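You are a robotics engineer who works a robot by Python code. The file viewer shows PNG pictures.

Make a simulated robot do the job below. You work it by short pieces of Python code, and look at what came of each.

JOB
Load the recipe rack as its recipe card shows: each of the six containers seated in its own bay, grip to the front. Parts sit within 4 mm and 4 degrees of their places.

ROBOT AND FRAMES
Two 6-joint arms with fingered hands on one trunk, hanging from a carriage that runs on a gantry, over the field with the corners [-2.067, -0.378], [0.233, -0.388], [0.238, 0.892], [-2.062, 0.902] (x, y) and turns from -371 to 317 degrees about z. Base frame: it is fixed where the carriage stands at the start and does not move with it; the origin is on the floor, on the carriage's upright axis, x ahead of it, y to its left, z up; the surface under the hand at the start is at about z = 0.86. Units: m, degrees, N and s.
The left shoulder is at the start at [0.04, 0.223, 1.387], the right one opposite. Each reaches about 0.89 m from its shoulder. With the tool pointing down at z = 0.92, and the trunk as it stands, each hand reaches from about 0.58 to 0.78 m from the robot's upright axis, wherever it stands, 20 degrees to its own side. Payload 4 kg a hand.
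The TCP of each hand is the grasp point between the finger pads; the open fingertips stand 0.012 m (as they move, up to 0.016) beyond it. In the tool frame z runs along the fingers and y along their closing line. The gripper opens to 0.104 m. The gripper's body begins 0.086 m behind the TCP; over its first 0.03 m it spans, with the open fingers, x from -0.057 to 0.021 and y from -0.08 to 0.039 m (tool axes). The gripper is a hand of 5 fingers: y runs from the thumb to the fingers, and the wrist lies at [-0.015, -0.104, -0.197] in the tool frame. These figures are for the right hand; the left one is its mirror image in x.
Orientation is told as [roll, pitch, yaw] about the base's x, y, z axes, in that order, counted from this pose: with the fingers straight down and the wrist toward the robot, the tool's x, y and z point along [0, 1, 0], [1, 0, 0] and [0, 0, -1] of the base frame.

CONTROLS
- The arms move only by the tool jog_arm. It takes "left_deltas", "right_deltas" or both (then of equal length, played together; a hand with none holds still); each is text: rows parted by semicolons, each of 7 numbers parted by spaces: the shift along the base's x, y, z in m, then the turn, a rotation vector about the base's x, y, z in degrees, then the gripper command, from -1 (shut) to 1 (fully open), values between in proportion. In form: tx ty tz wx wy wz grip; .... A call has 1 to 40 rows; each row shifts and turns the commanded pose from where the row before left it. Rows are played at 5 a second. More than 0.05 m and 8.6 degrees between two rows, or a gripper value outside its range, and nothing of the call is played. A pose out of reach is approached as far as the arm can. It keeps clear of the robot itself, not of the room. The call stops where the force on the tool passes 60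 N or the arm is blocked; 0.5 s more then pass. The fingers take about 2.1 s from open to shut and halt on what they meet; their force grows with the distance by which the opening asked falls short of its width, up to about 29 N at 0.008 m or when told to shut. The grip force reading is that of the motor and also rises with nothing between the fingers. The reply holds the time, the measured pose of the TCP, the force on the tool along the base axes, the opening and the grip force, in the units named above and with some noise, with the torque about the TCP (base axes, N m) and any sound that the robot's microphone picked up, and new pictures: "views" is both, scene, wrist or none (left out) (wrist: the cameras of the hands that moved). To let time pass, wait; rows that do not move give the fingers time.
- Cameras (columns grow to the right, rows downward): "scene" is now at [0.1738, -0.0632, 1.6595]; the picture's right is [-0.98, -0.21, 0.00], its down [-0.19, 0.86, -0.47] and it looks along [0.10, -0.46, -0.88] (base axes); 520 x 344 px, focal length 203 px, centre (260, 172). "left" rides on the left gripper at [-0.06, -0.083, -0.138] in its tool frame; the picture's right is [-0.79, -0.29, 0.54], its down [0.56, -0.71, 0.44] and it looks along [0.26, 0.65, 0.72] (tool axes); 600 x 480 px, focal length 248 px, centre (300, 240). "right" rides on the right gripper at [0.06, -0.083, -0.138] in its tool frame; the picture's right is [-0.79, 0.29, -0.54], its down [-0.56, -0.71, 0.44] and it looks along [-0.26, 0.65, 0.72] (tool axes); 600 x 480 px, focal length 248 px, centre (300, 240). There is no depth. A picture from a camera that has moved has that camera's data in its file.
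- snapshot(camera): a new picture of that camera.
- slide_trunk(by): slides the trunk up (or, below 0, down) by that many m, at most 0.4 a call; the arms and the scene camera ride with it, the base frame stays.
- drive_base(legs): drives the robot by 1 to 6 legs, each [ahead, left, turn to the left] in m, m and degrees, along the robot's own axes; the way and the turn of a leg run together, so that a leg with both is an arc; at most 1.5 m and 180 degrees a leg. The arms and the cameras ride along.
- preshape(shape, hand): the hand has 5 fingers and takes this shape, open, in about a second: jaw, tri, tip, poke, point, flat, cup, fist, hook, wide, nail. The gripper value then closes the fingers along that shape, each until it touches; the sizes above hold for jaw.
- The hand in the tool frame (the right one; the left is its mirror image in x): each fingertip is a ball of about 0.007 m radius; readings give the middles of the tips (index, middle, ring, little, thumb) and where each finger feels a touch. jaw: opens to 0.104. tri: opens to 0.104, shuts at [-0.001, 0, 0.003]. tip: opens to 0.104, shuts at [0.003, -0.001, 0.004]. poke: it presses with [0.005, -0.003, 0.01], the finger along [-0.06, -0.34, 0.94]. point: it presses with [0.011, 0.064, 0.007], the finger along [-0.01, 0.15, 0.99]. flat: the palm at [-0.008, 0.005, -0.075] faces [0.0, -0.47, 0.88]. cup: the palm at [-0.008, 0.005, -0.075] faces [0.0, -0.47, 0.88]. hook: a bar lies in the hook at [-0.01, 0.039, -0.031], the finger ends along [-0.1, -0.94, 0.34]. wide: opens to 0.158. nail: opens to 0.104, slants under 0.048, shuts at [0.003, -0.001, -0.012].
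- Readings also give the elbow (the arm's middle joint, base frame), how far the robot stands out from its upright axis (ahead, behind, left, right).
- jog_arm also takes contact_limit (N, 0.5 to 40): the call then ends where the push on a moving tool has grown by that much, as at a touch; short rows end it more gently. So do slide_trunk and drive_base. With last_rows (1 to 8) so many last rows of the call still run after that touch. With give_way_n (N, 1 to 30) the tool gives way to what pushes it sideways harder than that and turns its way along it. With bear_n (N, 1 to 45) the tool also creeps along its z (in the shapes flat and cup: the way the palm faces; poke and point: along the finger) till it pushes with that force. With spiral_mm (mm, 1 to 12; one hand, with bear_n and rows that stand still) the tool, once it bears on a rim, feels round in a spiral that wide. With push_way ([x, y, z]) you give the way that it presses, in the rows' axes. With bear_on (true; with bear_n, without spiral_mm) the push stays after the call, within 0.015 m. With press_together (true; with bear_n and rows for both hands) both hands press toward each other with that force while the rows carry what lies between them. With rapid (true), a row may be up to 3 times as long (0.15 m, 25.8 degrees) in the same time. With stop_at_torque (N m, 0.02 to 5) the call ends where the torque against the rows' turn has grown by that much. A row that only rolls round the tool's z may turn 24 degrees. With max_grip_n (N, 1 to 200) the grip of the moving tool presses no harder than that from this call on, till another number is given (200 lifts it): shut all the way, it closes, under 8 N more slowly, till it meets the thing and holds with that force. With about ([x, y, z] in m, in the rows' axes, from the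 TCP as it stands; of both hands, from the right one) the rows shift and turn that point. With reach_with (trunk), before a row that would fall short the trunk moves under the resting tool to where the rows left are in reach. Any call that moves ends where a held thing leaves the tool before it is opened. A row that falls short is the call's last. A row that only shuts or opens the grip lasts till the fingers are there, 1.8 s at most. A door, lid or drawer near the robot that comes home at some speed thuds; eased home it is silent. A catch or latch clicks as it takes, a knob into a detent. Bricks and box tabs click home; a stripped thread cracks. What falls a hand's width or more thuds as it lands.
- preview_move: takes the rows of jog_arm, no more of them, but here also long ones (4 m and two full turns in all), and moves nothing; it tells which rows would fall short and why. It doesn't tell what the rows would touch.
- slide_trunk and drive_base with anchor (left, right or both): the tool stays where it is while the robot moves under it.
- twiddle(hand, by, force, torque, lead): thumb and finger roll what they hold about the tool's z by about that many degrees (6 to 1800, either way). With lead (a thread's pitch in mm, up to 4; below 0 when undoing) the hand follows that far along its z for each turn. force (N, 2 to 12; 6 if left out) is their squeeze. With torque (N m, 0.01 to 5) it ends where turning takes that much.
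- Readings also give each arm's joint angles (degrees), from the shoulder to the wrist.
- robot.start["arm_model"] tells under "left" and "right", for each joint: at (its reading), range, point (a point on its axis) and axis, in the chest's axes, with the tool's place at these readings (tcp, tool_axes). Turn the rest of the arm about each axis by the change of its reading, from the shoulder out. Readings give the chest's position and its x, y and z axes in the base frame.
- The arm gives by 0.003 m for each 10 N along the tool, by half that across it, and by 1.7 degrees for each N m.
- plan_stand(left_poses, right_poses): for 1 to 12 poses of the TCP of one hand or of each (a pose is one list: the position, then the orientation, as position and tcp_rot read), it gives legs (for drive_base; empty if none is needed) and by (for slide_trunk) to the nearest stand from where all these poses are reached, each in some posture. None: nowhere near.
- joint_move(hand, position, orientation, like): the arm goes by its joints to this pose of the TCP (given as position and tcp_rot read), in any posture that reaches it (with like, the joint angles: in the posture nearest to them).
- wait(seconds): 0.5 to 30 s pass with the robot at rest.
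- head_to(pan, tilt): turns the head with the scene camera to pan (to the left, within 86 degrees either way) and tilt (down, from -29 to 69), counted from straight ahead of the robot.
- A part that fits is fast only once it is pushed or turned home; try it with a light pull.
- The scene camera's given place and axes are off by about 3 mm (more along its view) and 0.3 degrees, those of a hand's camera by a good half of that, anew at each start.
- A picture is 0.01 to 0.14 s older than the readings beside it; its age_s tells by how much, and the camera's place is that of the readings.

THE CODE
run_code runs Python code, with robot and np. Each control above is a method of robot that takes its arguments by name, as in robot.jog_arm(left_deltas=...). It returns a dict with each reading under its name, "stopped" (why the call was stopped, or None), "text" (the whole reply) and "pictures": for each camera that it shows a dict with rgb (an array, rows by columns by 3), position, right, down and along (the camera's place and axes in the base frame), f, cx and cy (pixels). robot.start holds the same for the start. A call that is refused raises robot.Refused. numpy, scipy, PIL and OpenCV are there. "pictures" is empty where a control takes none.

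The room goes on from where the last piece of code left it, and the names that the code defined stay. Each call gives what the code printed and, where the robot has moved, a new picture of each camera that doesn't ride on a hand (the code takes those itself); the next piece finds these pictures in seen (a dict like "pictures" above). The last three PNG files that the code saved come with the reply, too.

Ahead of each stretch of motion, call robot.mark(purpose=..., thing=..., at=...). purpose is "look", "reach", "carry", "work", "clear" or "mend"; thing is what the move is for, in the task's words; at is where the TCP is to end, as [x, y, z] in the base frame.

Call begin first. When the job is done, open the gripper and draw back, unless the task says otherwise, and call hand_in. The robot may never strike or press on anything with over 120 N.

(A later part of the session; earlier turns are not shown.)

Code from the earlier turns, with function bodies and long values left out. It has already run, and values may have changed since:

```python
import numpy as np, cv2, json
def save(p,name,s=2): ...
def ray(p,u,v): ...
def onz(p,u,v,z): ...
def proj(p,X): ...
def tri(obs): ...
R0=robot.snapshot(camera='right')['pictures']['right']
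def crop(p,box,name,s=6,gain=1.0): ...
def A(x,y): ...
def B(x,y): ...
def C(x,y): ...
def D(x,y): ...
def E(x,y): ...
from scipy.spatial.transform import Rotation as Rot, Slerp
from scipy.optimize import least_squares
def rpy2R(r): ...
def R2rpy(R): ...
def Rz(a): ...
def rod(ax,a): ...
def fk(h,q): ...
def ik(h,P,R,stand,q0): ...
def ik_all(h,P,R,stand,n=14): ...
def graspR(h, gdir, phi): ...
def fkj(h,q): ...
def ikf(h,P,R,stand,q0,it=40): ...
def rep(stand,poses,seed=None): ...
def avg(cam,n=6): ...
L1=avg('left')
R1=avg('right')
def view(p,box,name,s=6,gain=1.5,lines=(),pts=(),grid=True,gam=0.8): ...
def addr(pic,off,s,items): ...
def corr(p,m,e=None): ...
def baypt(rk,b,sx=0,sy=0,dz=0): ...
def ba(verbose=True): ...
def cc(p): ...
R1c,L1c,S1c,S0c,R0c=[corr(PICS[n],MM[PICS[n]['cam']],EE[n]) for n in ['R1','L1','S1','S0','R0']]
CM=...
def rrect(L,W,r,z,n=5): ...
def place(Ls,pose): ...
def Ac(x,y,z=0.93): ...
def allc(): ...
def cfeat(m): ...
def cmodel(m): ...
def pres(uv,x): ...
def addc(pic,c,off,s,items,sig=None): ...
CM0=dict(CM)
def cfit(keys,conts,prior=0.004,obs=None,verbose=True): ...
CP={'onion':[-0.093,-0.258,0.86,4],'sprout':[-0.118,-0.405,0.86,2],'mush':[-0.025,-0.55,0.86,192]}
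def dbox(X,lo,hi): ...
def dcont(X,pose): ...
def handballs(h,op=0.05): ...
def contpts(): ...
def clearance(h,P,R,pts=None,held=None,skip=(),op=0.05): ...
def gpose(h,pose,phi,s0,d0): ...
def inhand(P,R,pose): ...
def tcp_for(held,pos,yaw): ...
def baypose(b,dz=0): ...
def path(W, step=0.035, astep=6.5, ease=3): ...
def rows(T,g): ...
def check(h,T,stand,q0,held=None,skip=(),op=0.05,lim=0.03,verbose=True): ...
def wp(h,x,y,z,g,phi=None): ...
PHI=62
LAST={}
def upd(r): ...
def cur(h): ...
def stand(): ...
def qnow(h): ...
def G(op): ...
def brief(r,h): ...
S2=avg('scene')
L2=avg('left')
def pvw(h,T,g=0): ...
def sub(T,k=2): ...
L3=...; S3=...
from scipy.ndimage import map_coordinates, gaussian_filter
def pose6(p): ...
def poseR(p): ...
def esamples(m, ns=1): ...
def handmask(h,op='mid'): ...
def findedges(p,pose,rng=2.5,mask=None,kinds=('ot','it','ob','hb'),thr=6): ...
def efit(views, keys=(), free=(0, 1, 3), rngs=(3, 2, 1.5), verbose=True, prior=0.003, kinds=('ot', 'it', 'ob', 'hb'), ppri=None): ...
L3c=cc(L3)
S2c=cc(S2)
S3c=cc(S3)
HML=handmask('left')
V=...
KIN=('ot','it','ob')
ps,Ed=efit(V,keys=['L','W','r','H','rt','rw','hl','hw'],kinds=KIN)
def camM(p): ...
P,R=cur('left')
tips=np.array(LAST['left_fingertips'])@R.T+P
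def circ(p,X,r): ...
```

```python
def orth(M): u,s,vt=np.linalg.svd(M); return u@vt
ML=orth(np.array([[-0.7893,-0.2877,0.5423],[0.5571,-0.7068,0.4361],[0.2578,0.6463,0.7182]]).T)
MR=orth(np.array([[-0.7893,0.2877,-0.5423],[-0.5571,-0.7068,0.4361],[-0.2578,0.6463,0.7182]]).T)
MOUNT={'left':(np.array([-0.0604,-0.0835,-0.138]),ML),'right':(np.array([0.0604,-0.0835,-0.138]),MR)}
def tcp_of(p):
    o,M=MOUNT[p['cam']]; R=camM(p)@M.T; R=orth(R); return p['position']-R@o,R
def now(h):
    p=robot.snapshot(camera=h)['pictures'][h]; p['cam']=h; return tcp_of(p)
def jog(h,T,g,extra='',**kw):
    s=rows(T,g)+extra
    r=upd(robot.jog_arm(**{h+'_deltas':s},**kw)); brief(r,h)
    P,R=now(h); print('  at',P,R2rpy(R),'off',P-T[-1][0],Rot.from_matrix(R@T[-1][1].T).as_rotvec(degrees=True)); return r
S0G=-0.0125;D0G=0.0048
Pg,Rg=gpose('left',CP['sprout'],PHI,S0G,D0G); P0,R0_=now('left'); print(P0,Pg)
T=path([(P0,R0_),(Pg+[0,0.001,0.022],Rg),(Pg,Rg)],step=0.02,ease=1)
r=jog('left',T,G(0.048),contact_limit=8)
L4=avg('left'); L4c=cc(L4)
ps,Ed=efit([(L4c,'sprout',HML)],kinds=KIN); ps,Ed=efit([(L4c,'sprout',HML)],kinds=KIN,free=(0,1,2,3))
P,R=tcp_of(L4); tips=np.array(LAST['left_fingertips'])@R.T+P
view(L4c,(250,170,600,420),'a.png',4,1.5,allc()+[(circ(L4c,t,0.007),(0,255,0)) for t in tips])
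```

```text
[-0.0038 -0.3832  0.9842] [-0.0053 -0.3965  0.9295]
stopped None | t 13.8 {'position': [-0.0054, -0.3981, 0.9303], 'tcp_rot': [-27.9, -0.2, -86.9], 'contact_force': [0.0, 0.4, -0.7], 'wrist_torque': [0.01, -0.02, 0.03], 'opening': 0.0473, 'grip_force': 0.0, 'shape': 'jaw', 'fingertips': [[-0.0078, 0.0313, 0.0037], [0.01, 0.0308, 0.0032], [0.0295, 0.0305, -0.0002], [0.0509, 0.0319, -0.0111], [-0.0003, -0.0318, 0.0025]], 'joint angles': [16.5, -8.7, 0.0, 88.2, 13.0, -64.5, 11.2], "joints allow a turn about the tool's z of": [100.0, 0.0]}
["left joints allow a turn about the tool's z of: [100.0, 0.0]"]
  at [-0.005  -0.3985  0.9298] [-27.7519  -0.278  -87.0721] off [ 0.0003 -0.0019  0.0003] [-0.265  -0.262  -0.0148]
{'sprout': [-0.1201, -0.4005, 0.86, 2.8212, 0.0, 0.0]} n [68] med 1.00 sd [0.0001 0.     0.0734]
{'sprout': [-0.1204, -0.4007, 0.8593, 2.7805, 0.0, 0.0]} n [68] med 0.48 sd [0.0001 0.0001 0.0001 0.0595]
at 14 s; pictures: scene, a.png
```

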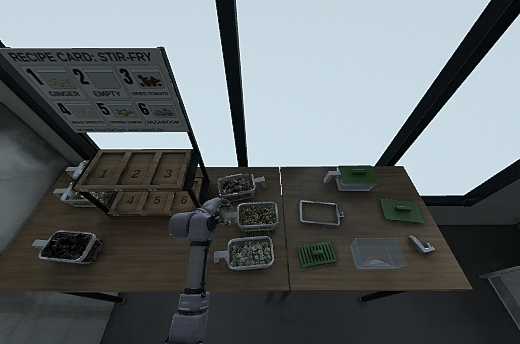

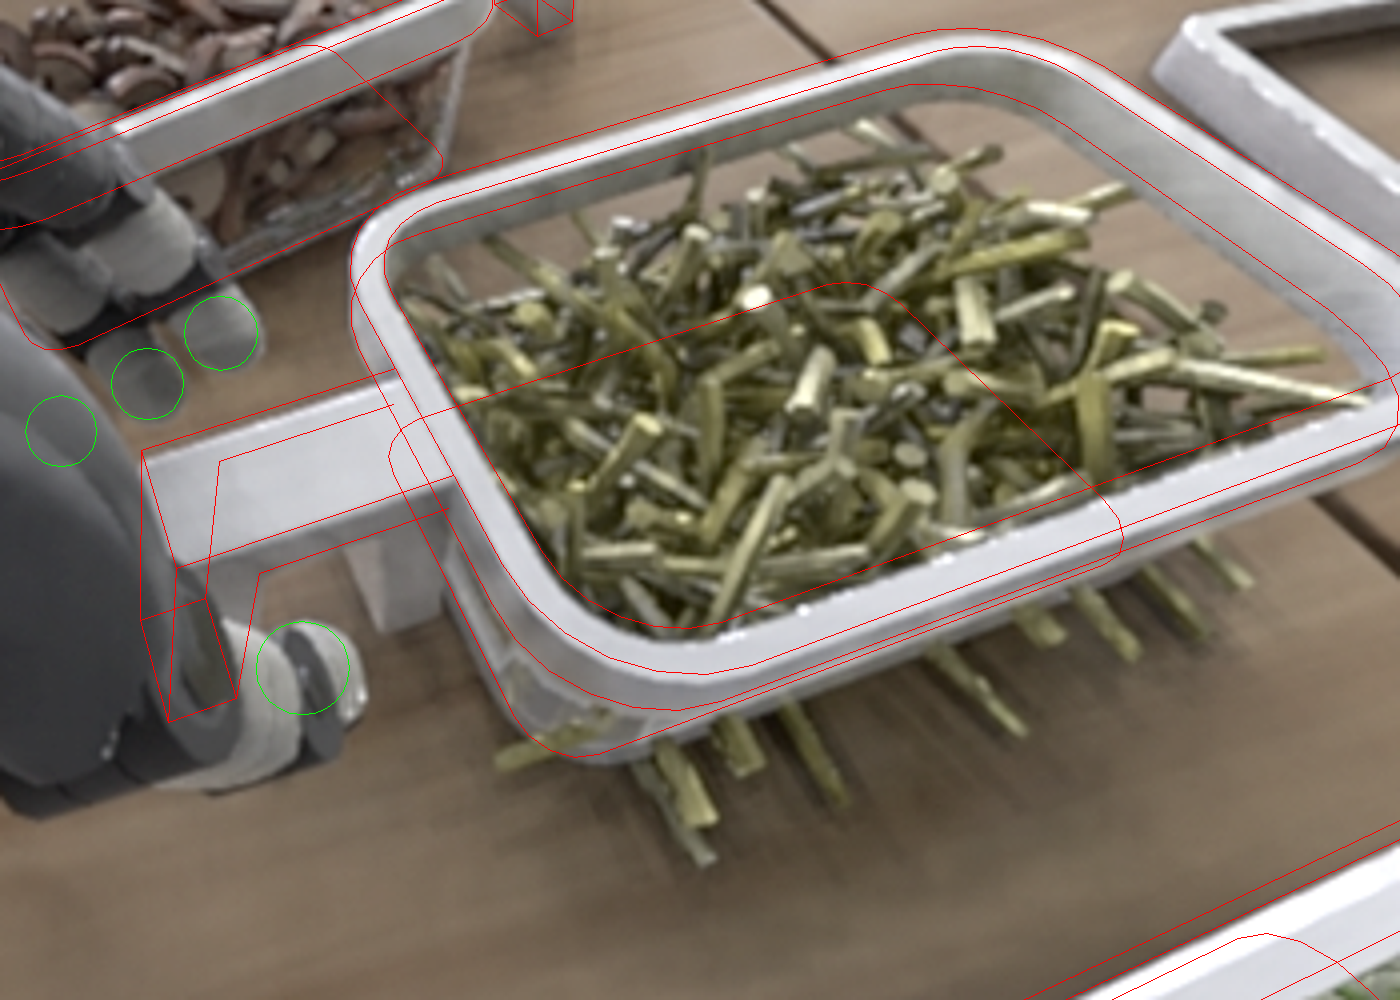

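```python
pose=list(ps['sprout'][:4]); Pt,Rt=gpose('left',pose,PHI,S0G,D0G); d=Pt-P; print(d)
d=d*0.85
def row(d,w=(0,0,0),g=-1): return '%.5f %.5f %.5f %.3f %.3f %.3f %.3f'%(*d,*w,g)
r=upd(robot.jog_arm(left_deltas=row(d,g=G(0.036))+';'+row([0,0,0])+';'+row([0,0,0]))); brief(r,'left')
L5=avg('left',4); L5c=cc(L5); HMS=handmask('left','shut')
ps,Ed=efit([(L5c,'sprout',HMS)],kinds=KIN,free=(0,1,2,3,4,5))
def rel(p,pose):
    P,R=tcp_of(p); return R.T@(np.array(pose[:3])-P),R.T@poseR(pose)
def relprint(h,hd):
    # pose of the TCP in the container's frame: s (out from the grip's corner), side, depth; pitch, roll, yaw against the nominal grasp
    t=-hd[1].T@hd[0]; Rn=graspR(h,0,PHI); e=Rot.from_matrix(Rn@hd[1]).as_euler('ZYX',degrees=True)
    print('  in hand: s %.4f side %.4f d %.4f | yaw %.1f pitch %.1f roll %.1f'%(t[0]-CM['L']/2-CM['hl'],t[1],CM['H']-t[2],*e))
relprint('left',rel(L5,ps['sprout']))
def show(p,name,lines,h,box=None,s=4,gain=1.5):
    P,R=tcp_of(p); tips=np.array(LAST[h+'_fingertips'])@R.T+P; pc=cc(p)
    view(pc,box or ((250,170,600,420) if h=='left' else (0,170,350,420)),name,s,gain,list(lines)+[(circ(pc,t,0.007),(0,255,0)) for t in tips])
show(L5,'a.png',place(cmodel(CM),ps['sprout']),'left')
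```

```text
[-0.      0.0034 -0.001 ]
stopped None | t 15.8 {'position': [-0.0058, -0.3959, 0.9306], 'tcp_rot': [-27.9, -0.4, -86.9], 'contact_force': [0.4, 0.1, -0.2], 'mean force': [0.18, 0.3, -0.37], 'wrist_torque': [-0.06, -0.01, -0.02], 'opening': 0.0135, 'grip_force': 28.7, 'shape': 'jaw', 'fingertips': [[-0.0073, 0.014, 0.004], [0.0101, 0.0151, 0.0034], [0.0276, 0.0099, 0.001], [0.0451, 0.0101, -0.0123], [0.0002, -0.0161, 0.0016]], 'touch': [[-0.0067, 0.0088, 0.0042], [0.0095, 0.0098, 0.0045], [0.0228, 0.01, 0.0079], None, [0.0002, -0.0117, 0.0025]], 'joint angles': [15.9, -8.8, 0.0, 89.0, 12.9, -64.6, 11.1], "joints allow a turn about the tool's z of": [100.0, 0.0]}
["left joints allow a turn about the tool's z of: [100.0, 0.0]"]
{'sprout': [-0.1253, -0.4024, 0.8566, 2.4913, 1.6683, 1.656]} n [55] med 0.98 sd [0.0003 0.0004 0.0003 0.1268 0.1493 0.2372]
  in hand: s -0.0113 side 0.0039 d -0.0023 | yaw -0.6 pitch 1.8 roll 2.2
at 16 s; pictures: scene, a.png
```

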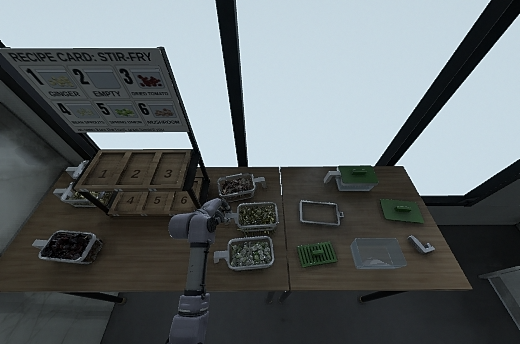

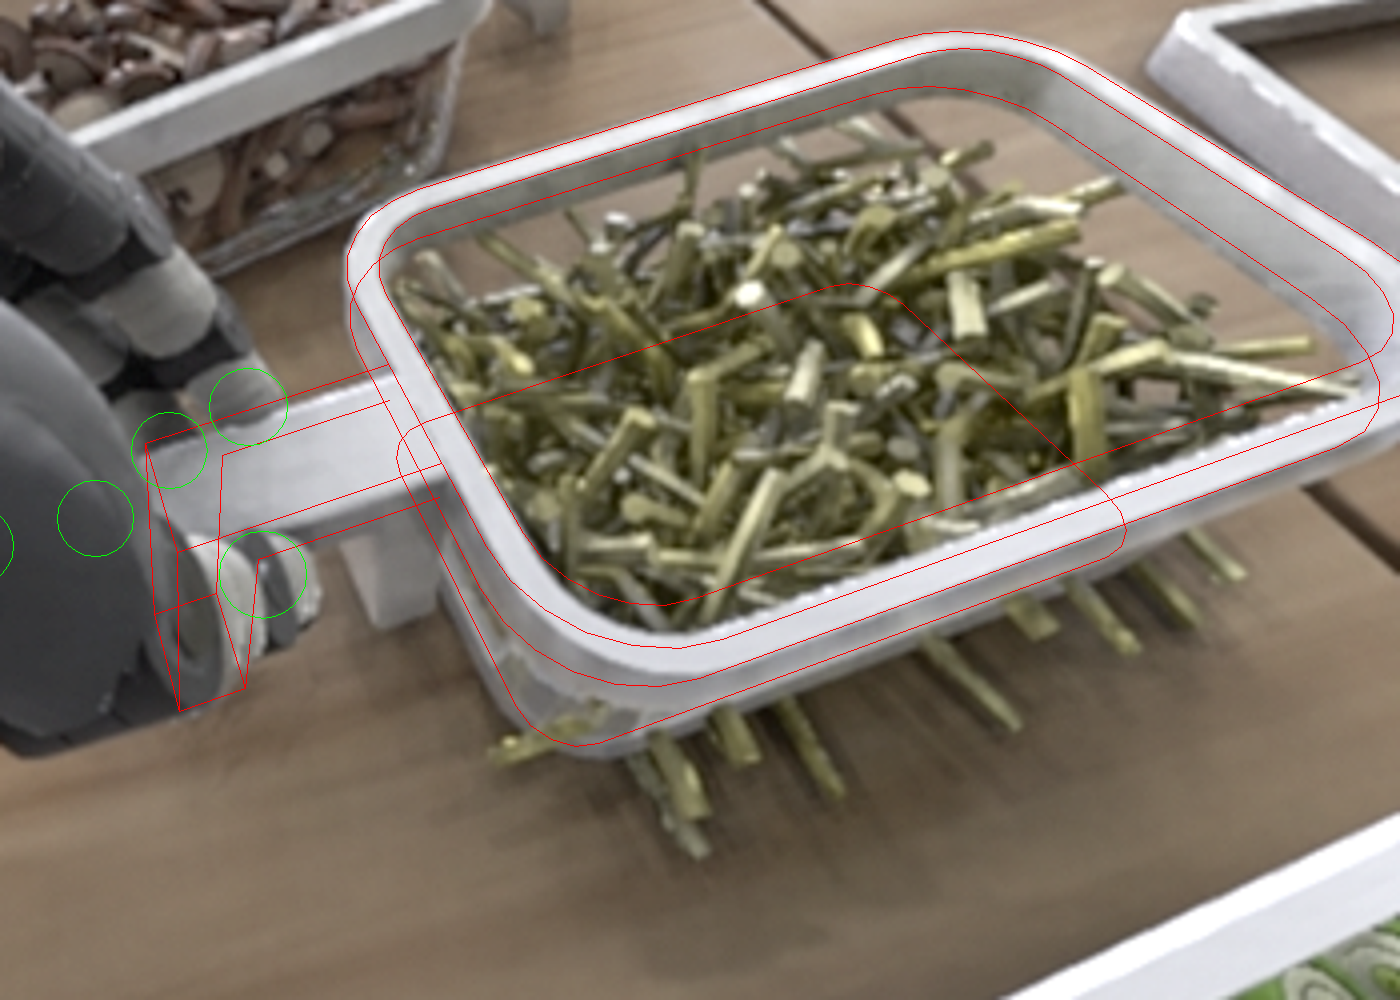

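```python
def score(p,pose,mask):
    X,N,K=esamples(CM); e=findedges(p,np.array(pose6(pose)),1.0,mask,KIN)
    if not e: return 0
    uv=proj(p,X[[k[0] for k in e]]@poseR(pose).T+np.array(pose[:3])); r=((uv-np.array([k[1] for k in e]))*np.array([k[2] for k in e])).sum(1)
    return float(np.exp(-0.5*(r/0.4)**2).sum())
def rfit(p,c,init,mask,free=(0,1,2,3,4,5),n=10,sp=(0.003,0.003,0.003,1.5,2,2),extra=(),ppri=(0.02,0.02,0.02,10,10,10)):
    rs=np.random.RandomState(1); keep=CP[c]; best=(-1,None); f=np.zeros(6); f[list(free)]=1
    for i in range(n):
        CP[c]=list(np.array(pose6(init))+(i>0)*f*rs.randn(6)*np.array(sp))
        try: ps,_=efit([(p,c,mask)]+list(extra),free=free,rngs=(6,4,2.5,1.5),verbose=False,kinds=KIN,ppri=ppri)
        except Exception as ex: continue
        sc=score(p,ps[c],mask)+sum(score(e[0],ps[c],e[2]) for e in extra)
        if sc>best[0]: best=(sc,ps[c])
    CP[c]=keep; print('  fit',c,np.round(best[1],4),'score %.0f'%best[0]); return best[1]
p5=rfit(L5c,'sprout',pose,HMS); relprint('left',rel(L5,p5))
robot.mark(purpose="carry",thing="bean sprouts container",at=[0.432,-0.39,0.97])
r=upd(robot.jog_arm(left_deltas=';'.join(row([0,0.0,z]) for z in (0.003,0.006,0.007,0.004)))); brief(r,'left')
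L6=avg('left',4); L6c=cc(L6)
def pose_from(p,hd):
    P,R=tcp_of(p); return np.r_[P+R@hd[0],Rot.from_matrix(R@hd[1]).as_euler('ZYX',degrees=True)]
p6=rfit(L6c,'sprout',pose_from(L6,rel(L5,p5)),HMS); relprint('left',rel(L6,p6))
show(L6,'a.png',place(cmodel(CM),p6),'left')
```

```text
fit sprout [-0.1219 -0.3998  0.8598  3.1848  0.2793 -0.1315] score 59
  in hand: s -0.0130 side -0.0023 d 0.0037 | yaw 0.1 pitch 0.4 roll 0.4
stopped None | t 17.0 {'position': [-0.006, -0.3954, 0.9481], 'tcp_rot': [-27.9, 0.2, -87.0], 'contact_force': [-0.9, 0.5, -2.7], 'wrist_torque': [-0.02, -0.2, 0.04], 'opening': 0.0134, 'grip_force': 28.8, 'shape': 'jaw', 'fingertips': [[-0.0067, 0.0149, 0.0041], [0.0101, 0.0151, 0.0034], [0.0264, 0.0102, 0.0007], [0.045, 0.0086, -0.0123], [0.0, -0.0161, 0.0033]], 'touch': [[-0.0071, 0.0104, 0.0034], [0.0097, 0.0101, 0.0042], [0.0239, 0.0084, 0.0067], None, [-0.0002, -0.0117, 0.003]], 'joint angles': [16.6, -9.0, 0.0, 91.8, 12.3, -68.4, 12.2], "joints allow a turn about the tool's z of": [110.0, 0.0]}
["left joints allow a turn about the tool's z of: [110.0, 0.0]"]
  fit sprout [-0.1135 -0.3977  0.871   4.3577 -5.6508  2.5574] score 46
  in hand: s -0.0132 side -0.0037 d 0.0057 | yaw 1.5 pitch -5.7 roll 2.6
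at 19 s; pictures: scene, a.png
```

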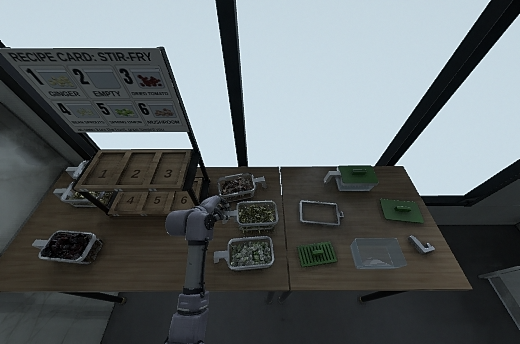

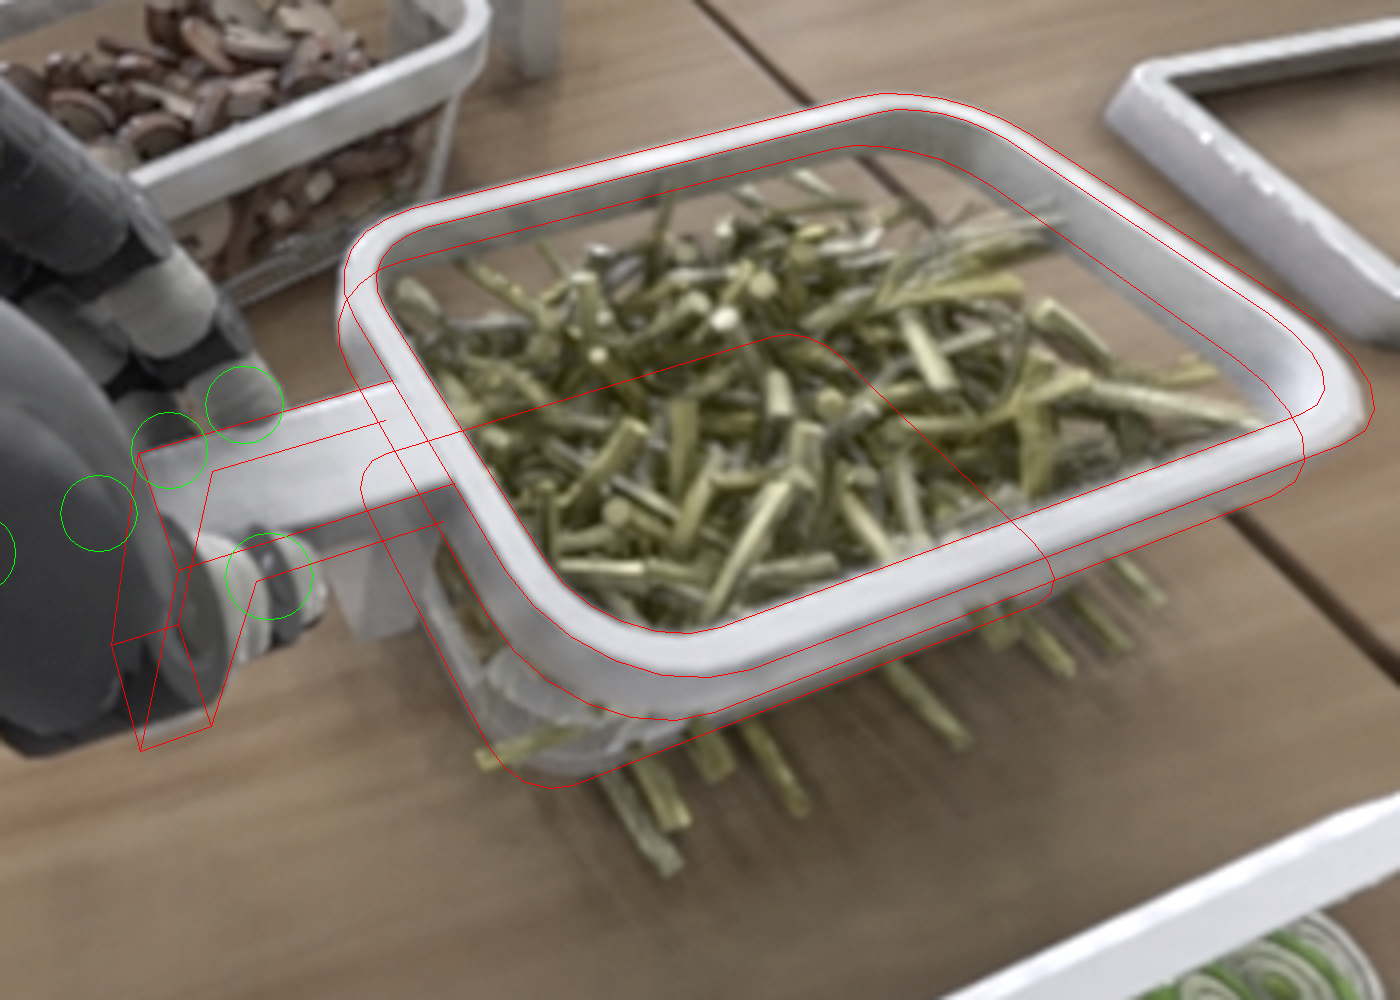

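```python
r=robot.snapshot(camera='left'); print(r.get('t'),r['text'][:200])
L7=r['pictures']['left']; L7['cam']='left'; L7c=cc(L7)
p7=rfit(L7c,'sprout',p6,HMS,n=3,sp=(0.001,0.001,0.001,.5,1,1)); relprint('left',rel(L7,p7))
X=rrect(0.142,0.084,0.012,0)@poseR(p7).T+p7[:3]; print('lowest',X[:,2].min())
show(L7,'a.png',place(cmodel(CM),p7),'left')
```

```text
None taken
  fit sprout [-0.1128 -0.4005  0.8691  5.4757 -5.9081  1.9231] score 57
  in hand: s -0.0126 side -0.0033 d 0.0048 | yaw 2.5 pitch -6.0 roll 1.9
lowest 0.8607265070450336
at 21 s; pictures: a.png
```

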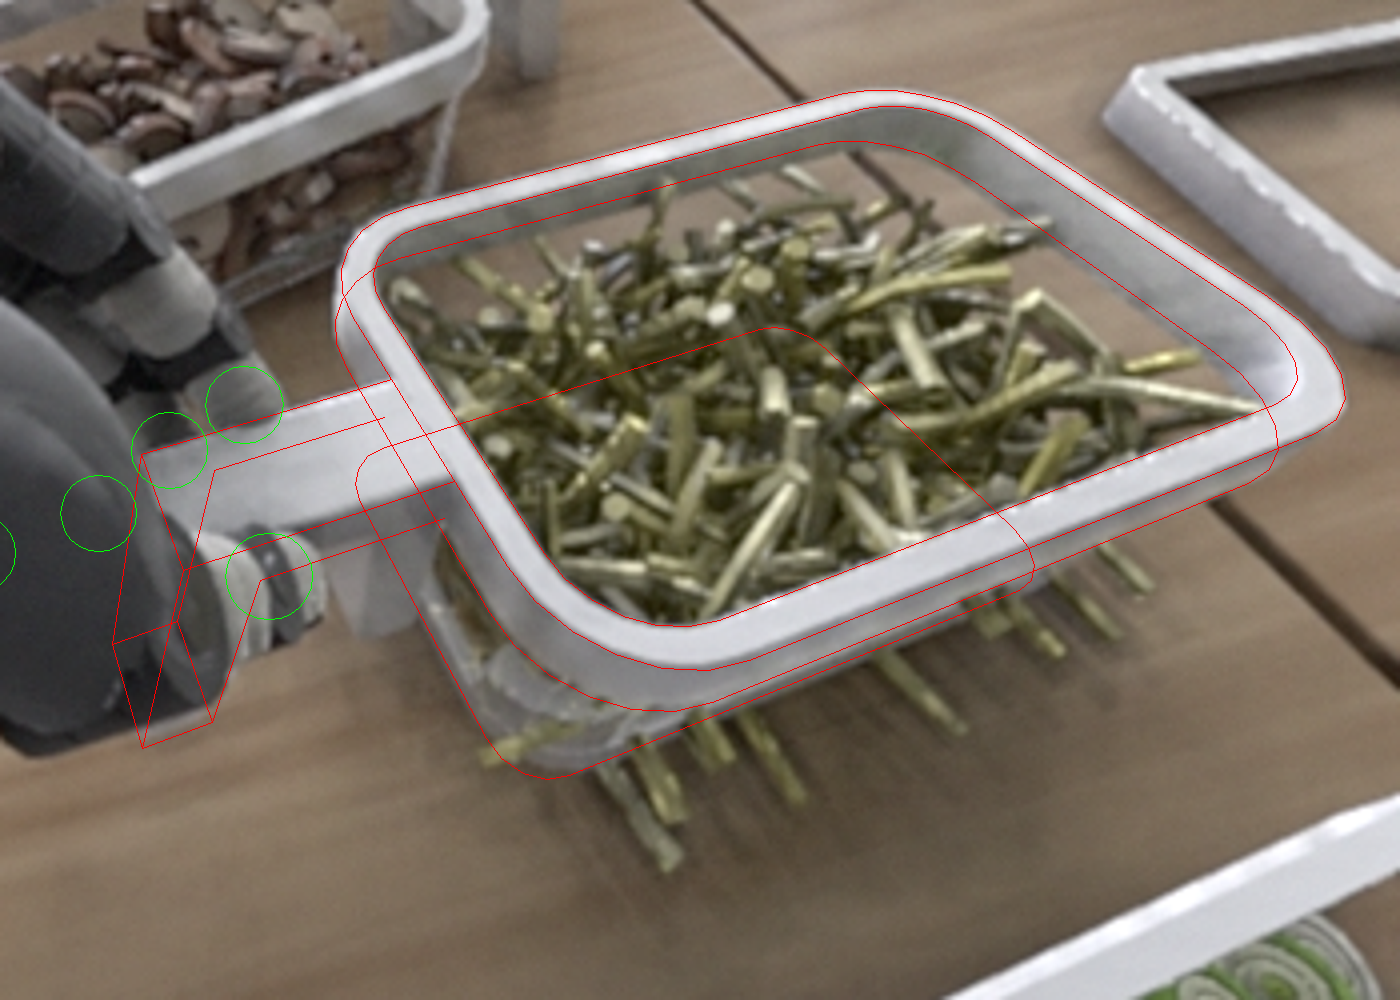

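```python
r=upd(robot.jog_arm(left_deltas=';'.join(row([0,0.0,z]) for z in (0.004,0.006,0,0,0)))); brief(r,'left')
def snap(h):
    p=robot.snapshot(camera=h)['pictures'][h]; p['cam']=h; return p
L8=snap('left'); L9=snap('left')
p8=rfit(cc(L8),'sprout',pose_from(L8,rel(L7,p7)),HMS,n=4); relprint('left',rel(L8,p8))
p9=rfit(cc(L9),'sprout',p8,HMS,n=1); relprint('left',rel(L9,p9))
def lowest(p): return (rrect(0.142,0.084,0.012,0)@poseR(p).T+p[:3])[:,2].min()
print('lowest',lowest(p8),lowest(p9))
show(L9,'a.png',place(cmodel(CM),p9),'left')
```

```text
stopped None | t 21.6 {'position': [-0.0056, -0.3965, 0.959], 'tcp_rot': [-27.9, 0.2, -87.0], 'contact_force': [0.0, -0.7, -0.9], 'mean force': [-0.23, 0.32, -1.92], 'wrist_torque': [-0.02, -0.19, -0.02], 'opening': 0.0127, 'grip_force': 29.0, 'shape': 'jaw', 'fingertips': [[-0.0067, 0.0149, 0.0041], [0.0095, 0.0143, 0.0036], [0.0271, 0.009, 0.0002], [0.045, 0.0086, -0.0123], [-0.0011, -0.0161, 0.0032]], 'touch': [[-0.0072, 0.0111, 0.0043], [0.0101, 0.0096, 0.0041], [0.0243, 0.0085, 0.0055], None, [-0.0007, -0.0117, 0.0031]], 'joint angles': [17.2, -9.3, 0.0, 92.7, 11.9, -69.9, 12.7], "joints allow a turn about the tool's z of": [110.0, 0.0]}
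["left joints allow a turn about the tool's z of: [110.0, 0.0]"]
  fit sprout [-0.1112 -0.401   0.8742  5.273  -8.0941  2.9279] score 57
  in hand: s -0.0118 side -0.0024 d 0.0038 | yaw 2.3 pitch -8.2 roll 3.0
  fit sprout [-0.1113 -0.401   0.8741  5.2413 -8.0648  2.9062] score 58
  in hand: s -0.0117 side -0.0023 d 0.0037 | yaw 2.3 pitch -8.2 roll 3.0
lowest 0.8625989844053502 0.8625666267882706
at 22 s; pictures: scene, a.png
```

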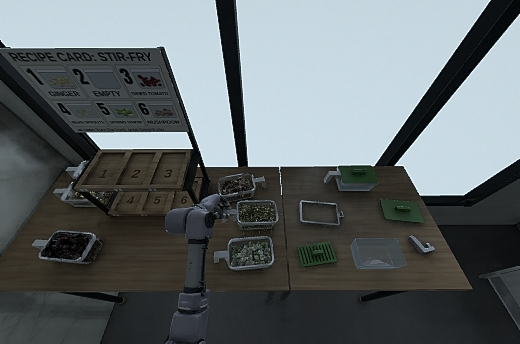

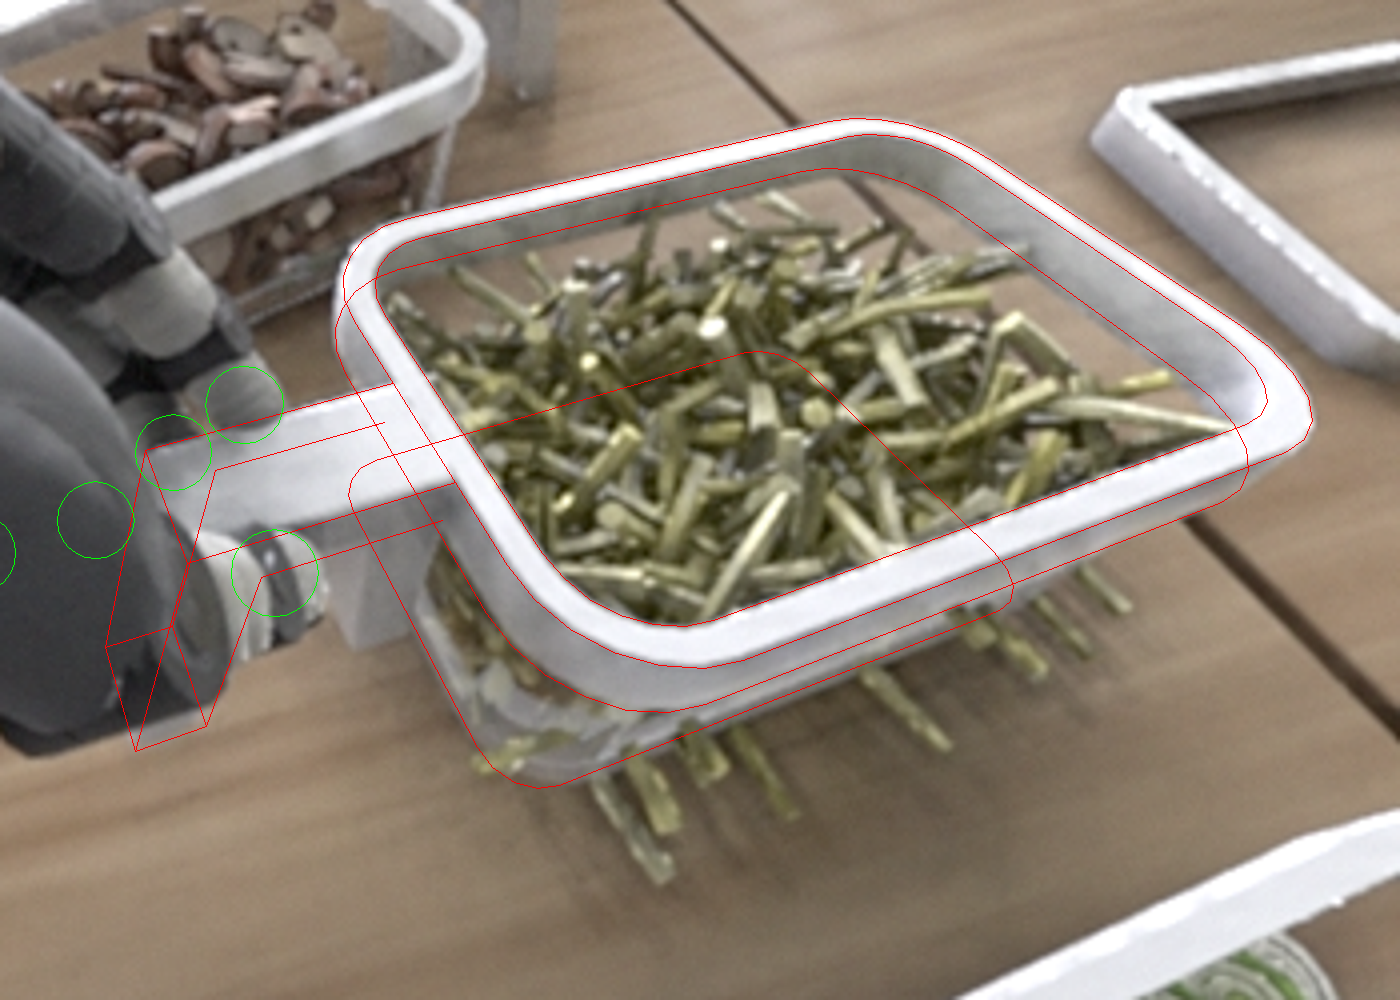

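```python
P0,R0_=tcp_of(L9)
T=path([(P0,R0_),(P0+[0,0.012,0.03],graspR('left',2.5,58))],step=0.014,ease=1)
check('left',T,stand(),qnow('left'),rel(L9,p9),skip=('sprout',),op=0.022)
r=jog('left',T,-1)
L10=snap('left')
p10=rfit(cc(L10),'sprout',pose_from(L10,rel(L9,p9)),HMS,n=4); relprint('left',rel(L10,p10)); print(lowest(p10))
show(L10,'a.png',place(cmodel(CM),p10),'left')
```

```text
n 4 margin 14 err 0.0001 qmin [ 16.  -9.   0.  93.  12. -75.  13.] qmax [ 17.  -8.   0.  99.  16. -70.  15.] maxstep 2.0 
    {('cont', 'table'): (0.003, 0), ('hand', 'postR'): (0.014, 1), ('hand', 'upboard'): (0.029, 4)}
stopped None | t 23.0 {'position': [-0.0061, -0.3829, 0.9882], 'tcp_rot': [-32.0, -0.1, -87.3], 'contact_force': [-0.5, 0.7, -2.9], 'wrist_torque': [0.03, -0.29, 0.0], 'opening': 0.0122, 'grip_force': 29.1, 'shape': 'jaw', 'fingertips': [[-0.0067, 0.0149, 0.0041], [0.0095, 0.0143, 0.0036], [0.0269, 0.0116, -0.0015], [0.045, 0.0086, -0.0123], [-0.0006, -0.0159, 0.0032]], 'touch': [[-0.0072, 0.0111, 0.004], [0.0104, 0.0101, 0.0044], [0.0243, 0.0083, 0.0044], None, [0.0006, -0.0119, 0.0023]], 'joint angles': [15.7, -8.0, 0.0, 99.6, 16.3, -74.3, 15.0], "joints allow a turn about the tool's z of": [130.0, -10.0]}
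["left joints allow a turn about the tool's z of: [130.0, -10.0]"]
  at [-0.0066 -0.3835  0.9887] [-31.9213  -0.0969 -87.3467] off [-0.0007  0.0018 -0.0015] [-0.0932 -0.0829  0.1533]
  fit sprout [-0.1107 -0.3921  0.9072  6.1906 -6.5706 -3.7695] score 18
  in hand: s -0.0150 side -0.0071 d 0.0057 | yaw 3.6 pitch -10.5 roll -3.9
0.8969348512711116
at 24 s; pictures: scene, a.png
```

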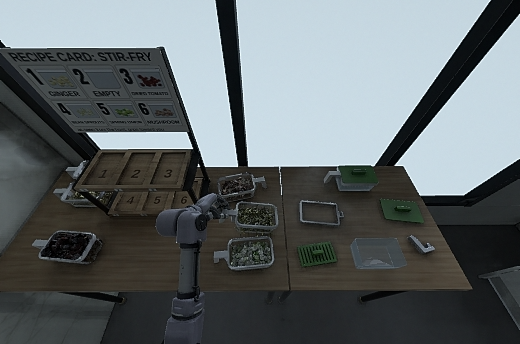

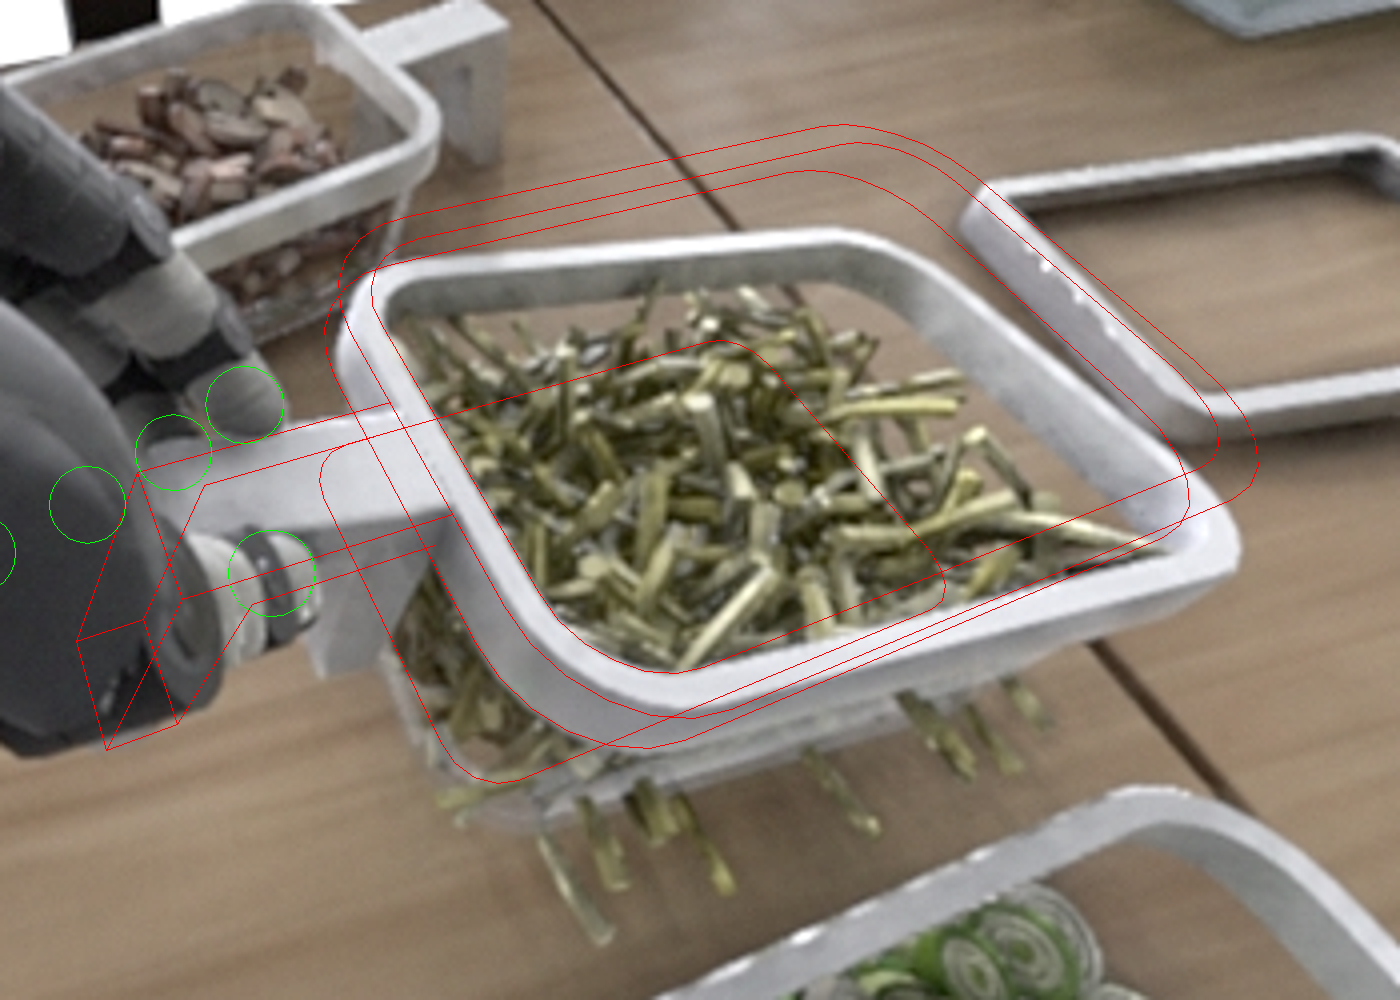

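```python
def pivot(p,hd,dy,dp,dr):
    P,R=tcp_of(p); Rc=R@hd[1]; c=P+R@hd[0]; Rn=Rc@Rot.from_euler('ZYX',[dy,dp,dr],degrees=True).as_matrix()
    return np.r_[P+Rn@Rc.T@(c-P),Rot.from_matrix(Rn).as_euler('ZYX',degrees=True)]
def hfit(p,c,hd,mask,dps=(0,-4,-8,-12,4),dys=(0,-3,3),drs=(0,)):
    best=(-1,None); pc=cc(p); keep=CP[c]
    for dp in dps:
        for dy in dys:
          for dr in drs:
            CP[c]=list(pivot(p,hd,dy,dp,dr))
            try: ps,_=efit([(pc,c,mask)],free=range(6),rngs=(7,4,2.5,1.5),verbose=False,kinds=KIN,ppri=(0.02,0.02,0.02,10,10,10))
            except Exception: continue
            sc=score(pc,ps[c],mask)
            if sc>best[0]: best=(sc,ps[c])
            if sc>52: break
          if best[0]>52: break
        if best[0]>52: break
    CP[c]=keep; print('  fit',c,np.round(best[1],4),'score %.0f'%best[0],'lowest %.4f'%lowest(best[1])); relprint(p['cam'],rel(p,best[1])); return best[1]
L11=snap('left')
p11=hfit(L11,'sprout',rel(L9,p9),HMS,dps=(-10,-6,-14),drs=(0,4))
show(L11,'a.png',place(cmodel(CM),p11),'left')
```

```text
fit sprout [ -0.1071  -0.3782   0.8938   0.6476 -11.8984   3.8561] score 53 lowest 0.8771
  in hand: s -0.0105 side -0.0014 d 0.0019 | yaw -2.0 pitch -15.8 roll 4.1
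at 25 s; pictures: a.png
```

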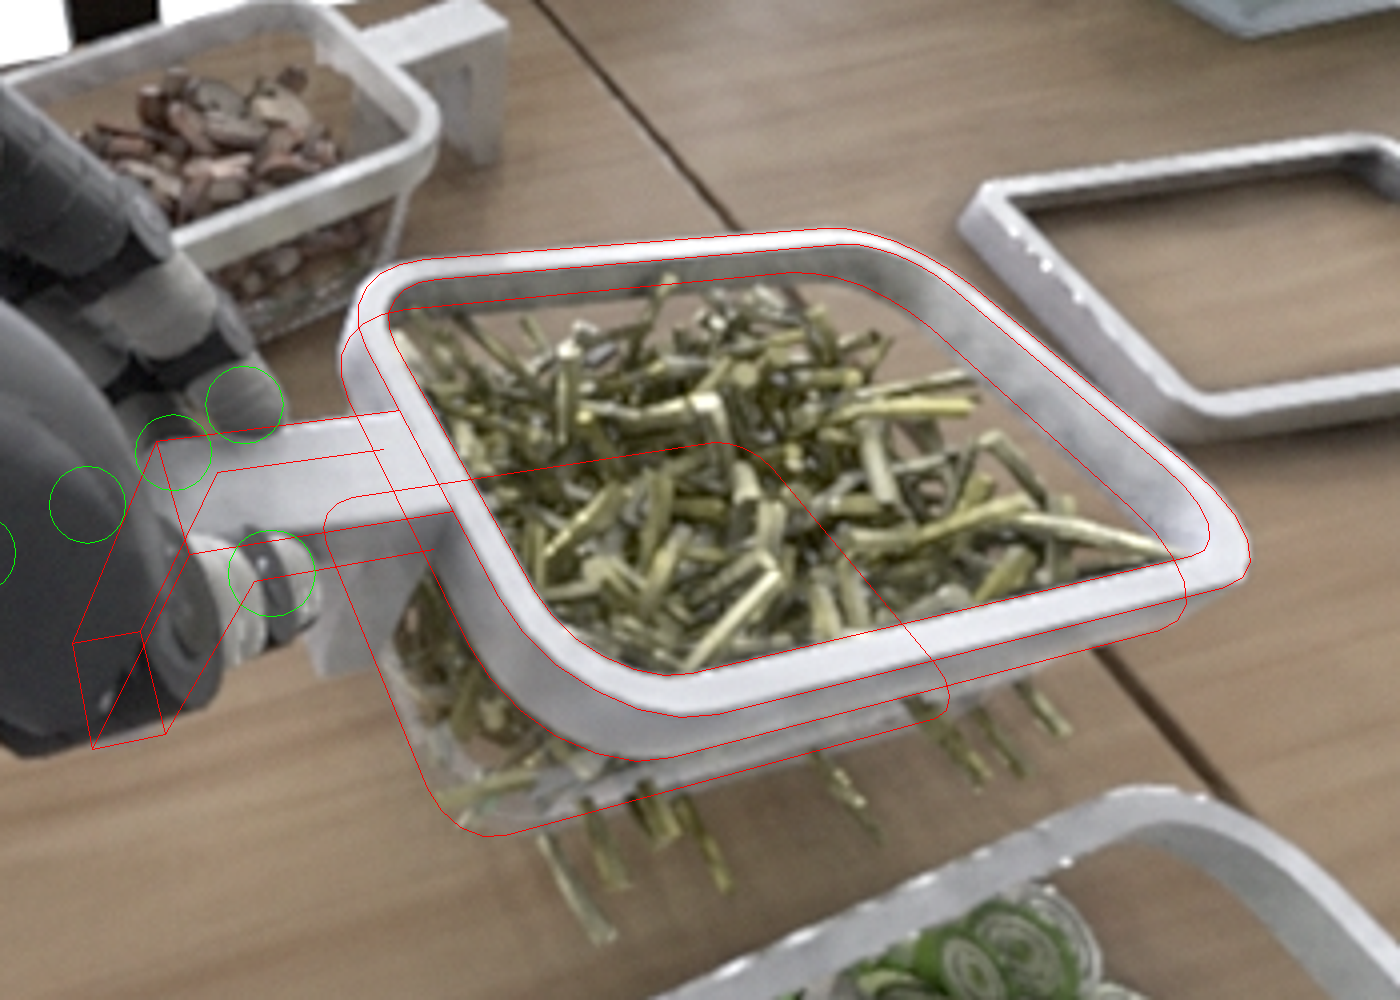

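```python
import time
pics=[]
for i in range(3):
    r=robot.snapshot(camera='left'); p=r['pictures']['left']; p['cam']='left'; pics.append(p); time.sleep(1.0)
for p in [L10]+pics:
    CP_keep=CP['sprout']; CP['sprout']=list(p11)
    ps,_=efit([(cc(p),'sprout',HMS)],free=range(6),rngs=(3,2,1.5),verbose=False,kinds=KIN); CP['sprout']=CP_keep
    relprint('left',rel(p,ps['sprout']))
L12=pics[-1]; p12=ps['sprout']
S4=snap('scene'); view(cc(S4),(170,175,300,280),'a.png',10,1.5)
```

```text
in hand: s -0.0102 side -0.0014 d 0.0019 | yaw -1.5 pitch -16.1 roll 4.1
  in hand: s -0.0105 side -0.0014 d 0.0019 | yaw -2.1 pitch -15.8 roll 4.1
  in hand: s -0.0105 side -0.0015 d 0.0019 | yaw -2.0 pitch -15.8 roll 4.1
  in hand: s -0.0105 side -0.0014 d 0.0019 | yaw -2.1 pitch -15.8 roll 4.1
at 25 s; pictures: a.png
```

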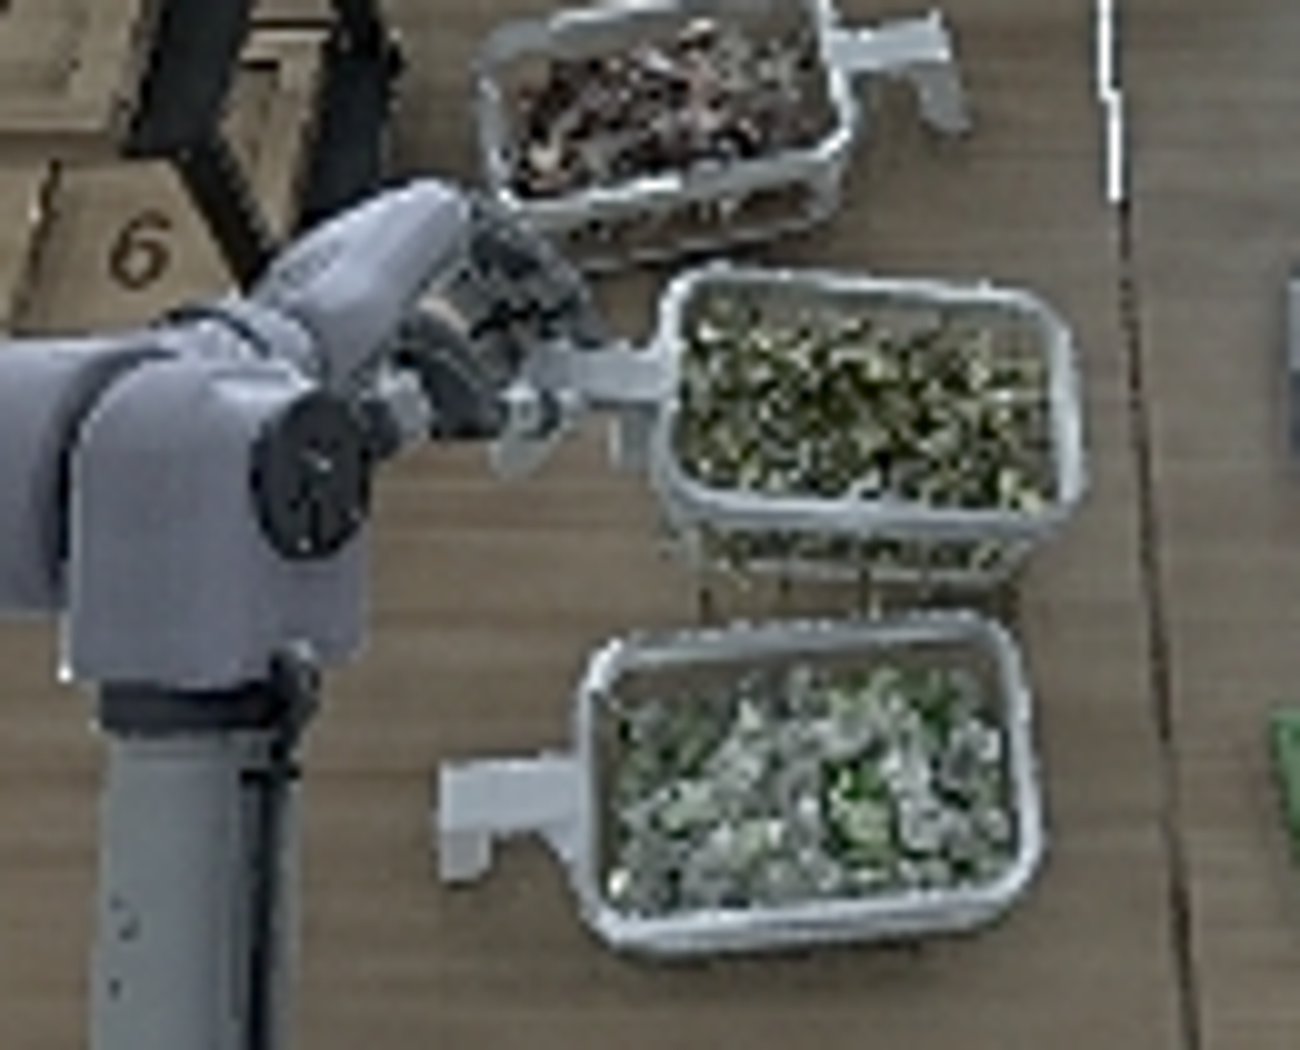

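```python
held=rel(L12,p12); P0,R0_=tcp_of(L12)
def Rfor(held,yaw,pitch=0,roll=0): return Rot.from_euler('ZYX',[yaw,pitch,roll],degrees=True).as_matrix()@held[1].T
R1_=Rfor(held,2,-2,0.5); print(R2rpy(R1_))
T=path([(P0,R0_),(P0+[0.0,0.008,0.002],R1_)],step=0.014,astep=2.6,ease=1)
check('left',T,stand(),qnow('left'),held,skip=('sprout',),op=0.022); pvw('left',T,-1)
```

```text
[-41.9539  -3.0951 -86.1269]
n 6 margin 15 err 0.0001 qmin [ 11.  -8.   0. 100.  16. -75.  15.] qmax [ 16.  -4.   0. 103.  28. -68.  18.] maxstep 2.0 
    {('cont', 'table'): (0.017, 0), ('hand', 'postR'): (0.017, 0), ('cont', 'onion'): (0.023, 3)}
  PV: every row is in reach
at 25 s; pictures: scene
```

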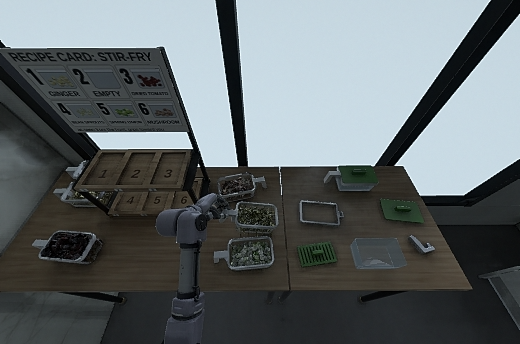

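```python
r=jog('left',T,-1)
L13=snap('left'); p13=hfit(L13,'sprout',held,HMS)
L14=snap('left'); p14=hfit(L14,'sprout',rel(L13,p13),HMS)
show(L14,'a.png',place(cmodel(CM),p14),'left')
```

```text
stopped None | t 26.4 {'position': [-0.0049, -0.3754, 0.9908], 'tcp_rot': [-42.1, -2.9, -86.3], 'contact_force': [0.0, -0.5, -2.5], 'wrist_torque': [0.03, -0.28, 0.01], 'opening': 0.0122, 'grip_force': 29.4, 'shape': 'jaw', 'fingertips': [[-0.0067, 0.0149, 0.0041], [0.0095, 0.0143, 0.0036], [0.0269, 0.0116, -0.0015], [0.045, 0.0086, -0.0123], [-0.0006, -0.0159, 0.0032]], 'touch': [[-0.0067, 0.011, 0.0038], [0.0098, 0.0104, 0.0037], [0.0244, 0.0089, 0.0039], None, [0.0002, -0.0115, 0.0031]], 'joint angles': [11.2, -3.0, 0.0, 102.5, 29.1, -67.6, 17.7], "joints allow a turn about the tool's z of": [160.0, -20.0]}
["left joints allow a turn about the tool's z of: [160.0, -20.0]"]
  at [-0.0045 -0.3751  0.9908] [-42.0159  -2.9238 -86.3329] off [0.0024 0.0002 0.0002] [ 0.1668  0.073  -0.2092]
  fit sprout [-0.1186 -0.3759  0.9127  2.2987 -3.1073  1.6571] score 54 lowest 0.9079
  in hand: s -0.0100 side -0.0018 d 0.0023 | yaw -1.6 pitch -17.1 roll 5.0
  fit sprout [-0.1184 -0.3749  0.9115  1.7369 -3.5194  1.8209] score 52 lowest 0.9061
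  in hand: s -0.0096 side -0.0014 d 0.0020 | yaw -2.2 pitch -17.4 roll 5.3
at 29 s; pictures: scene, a.png
```

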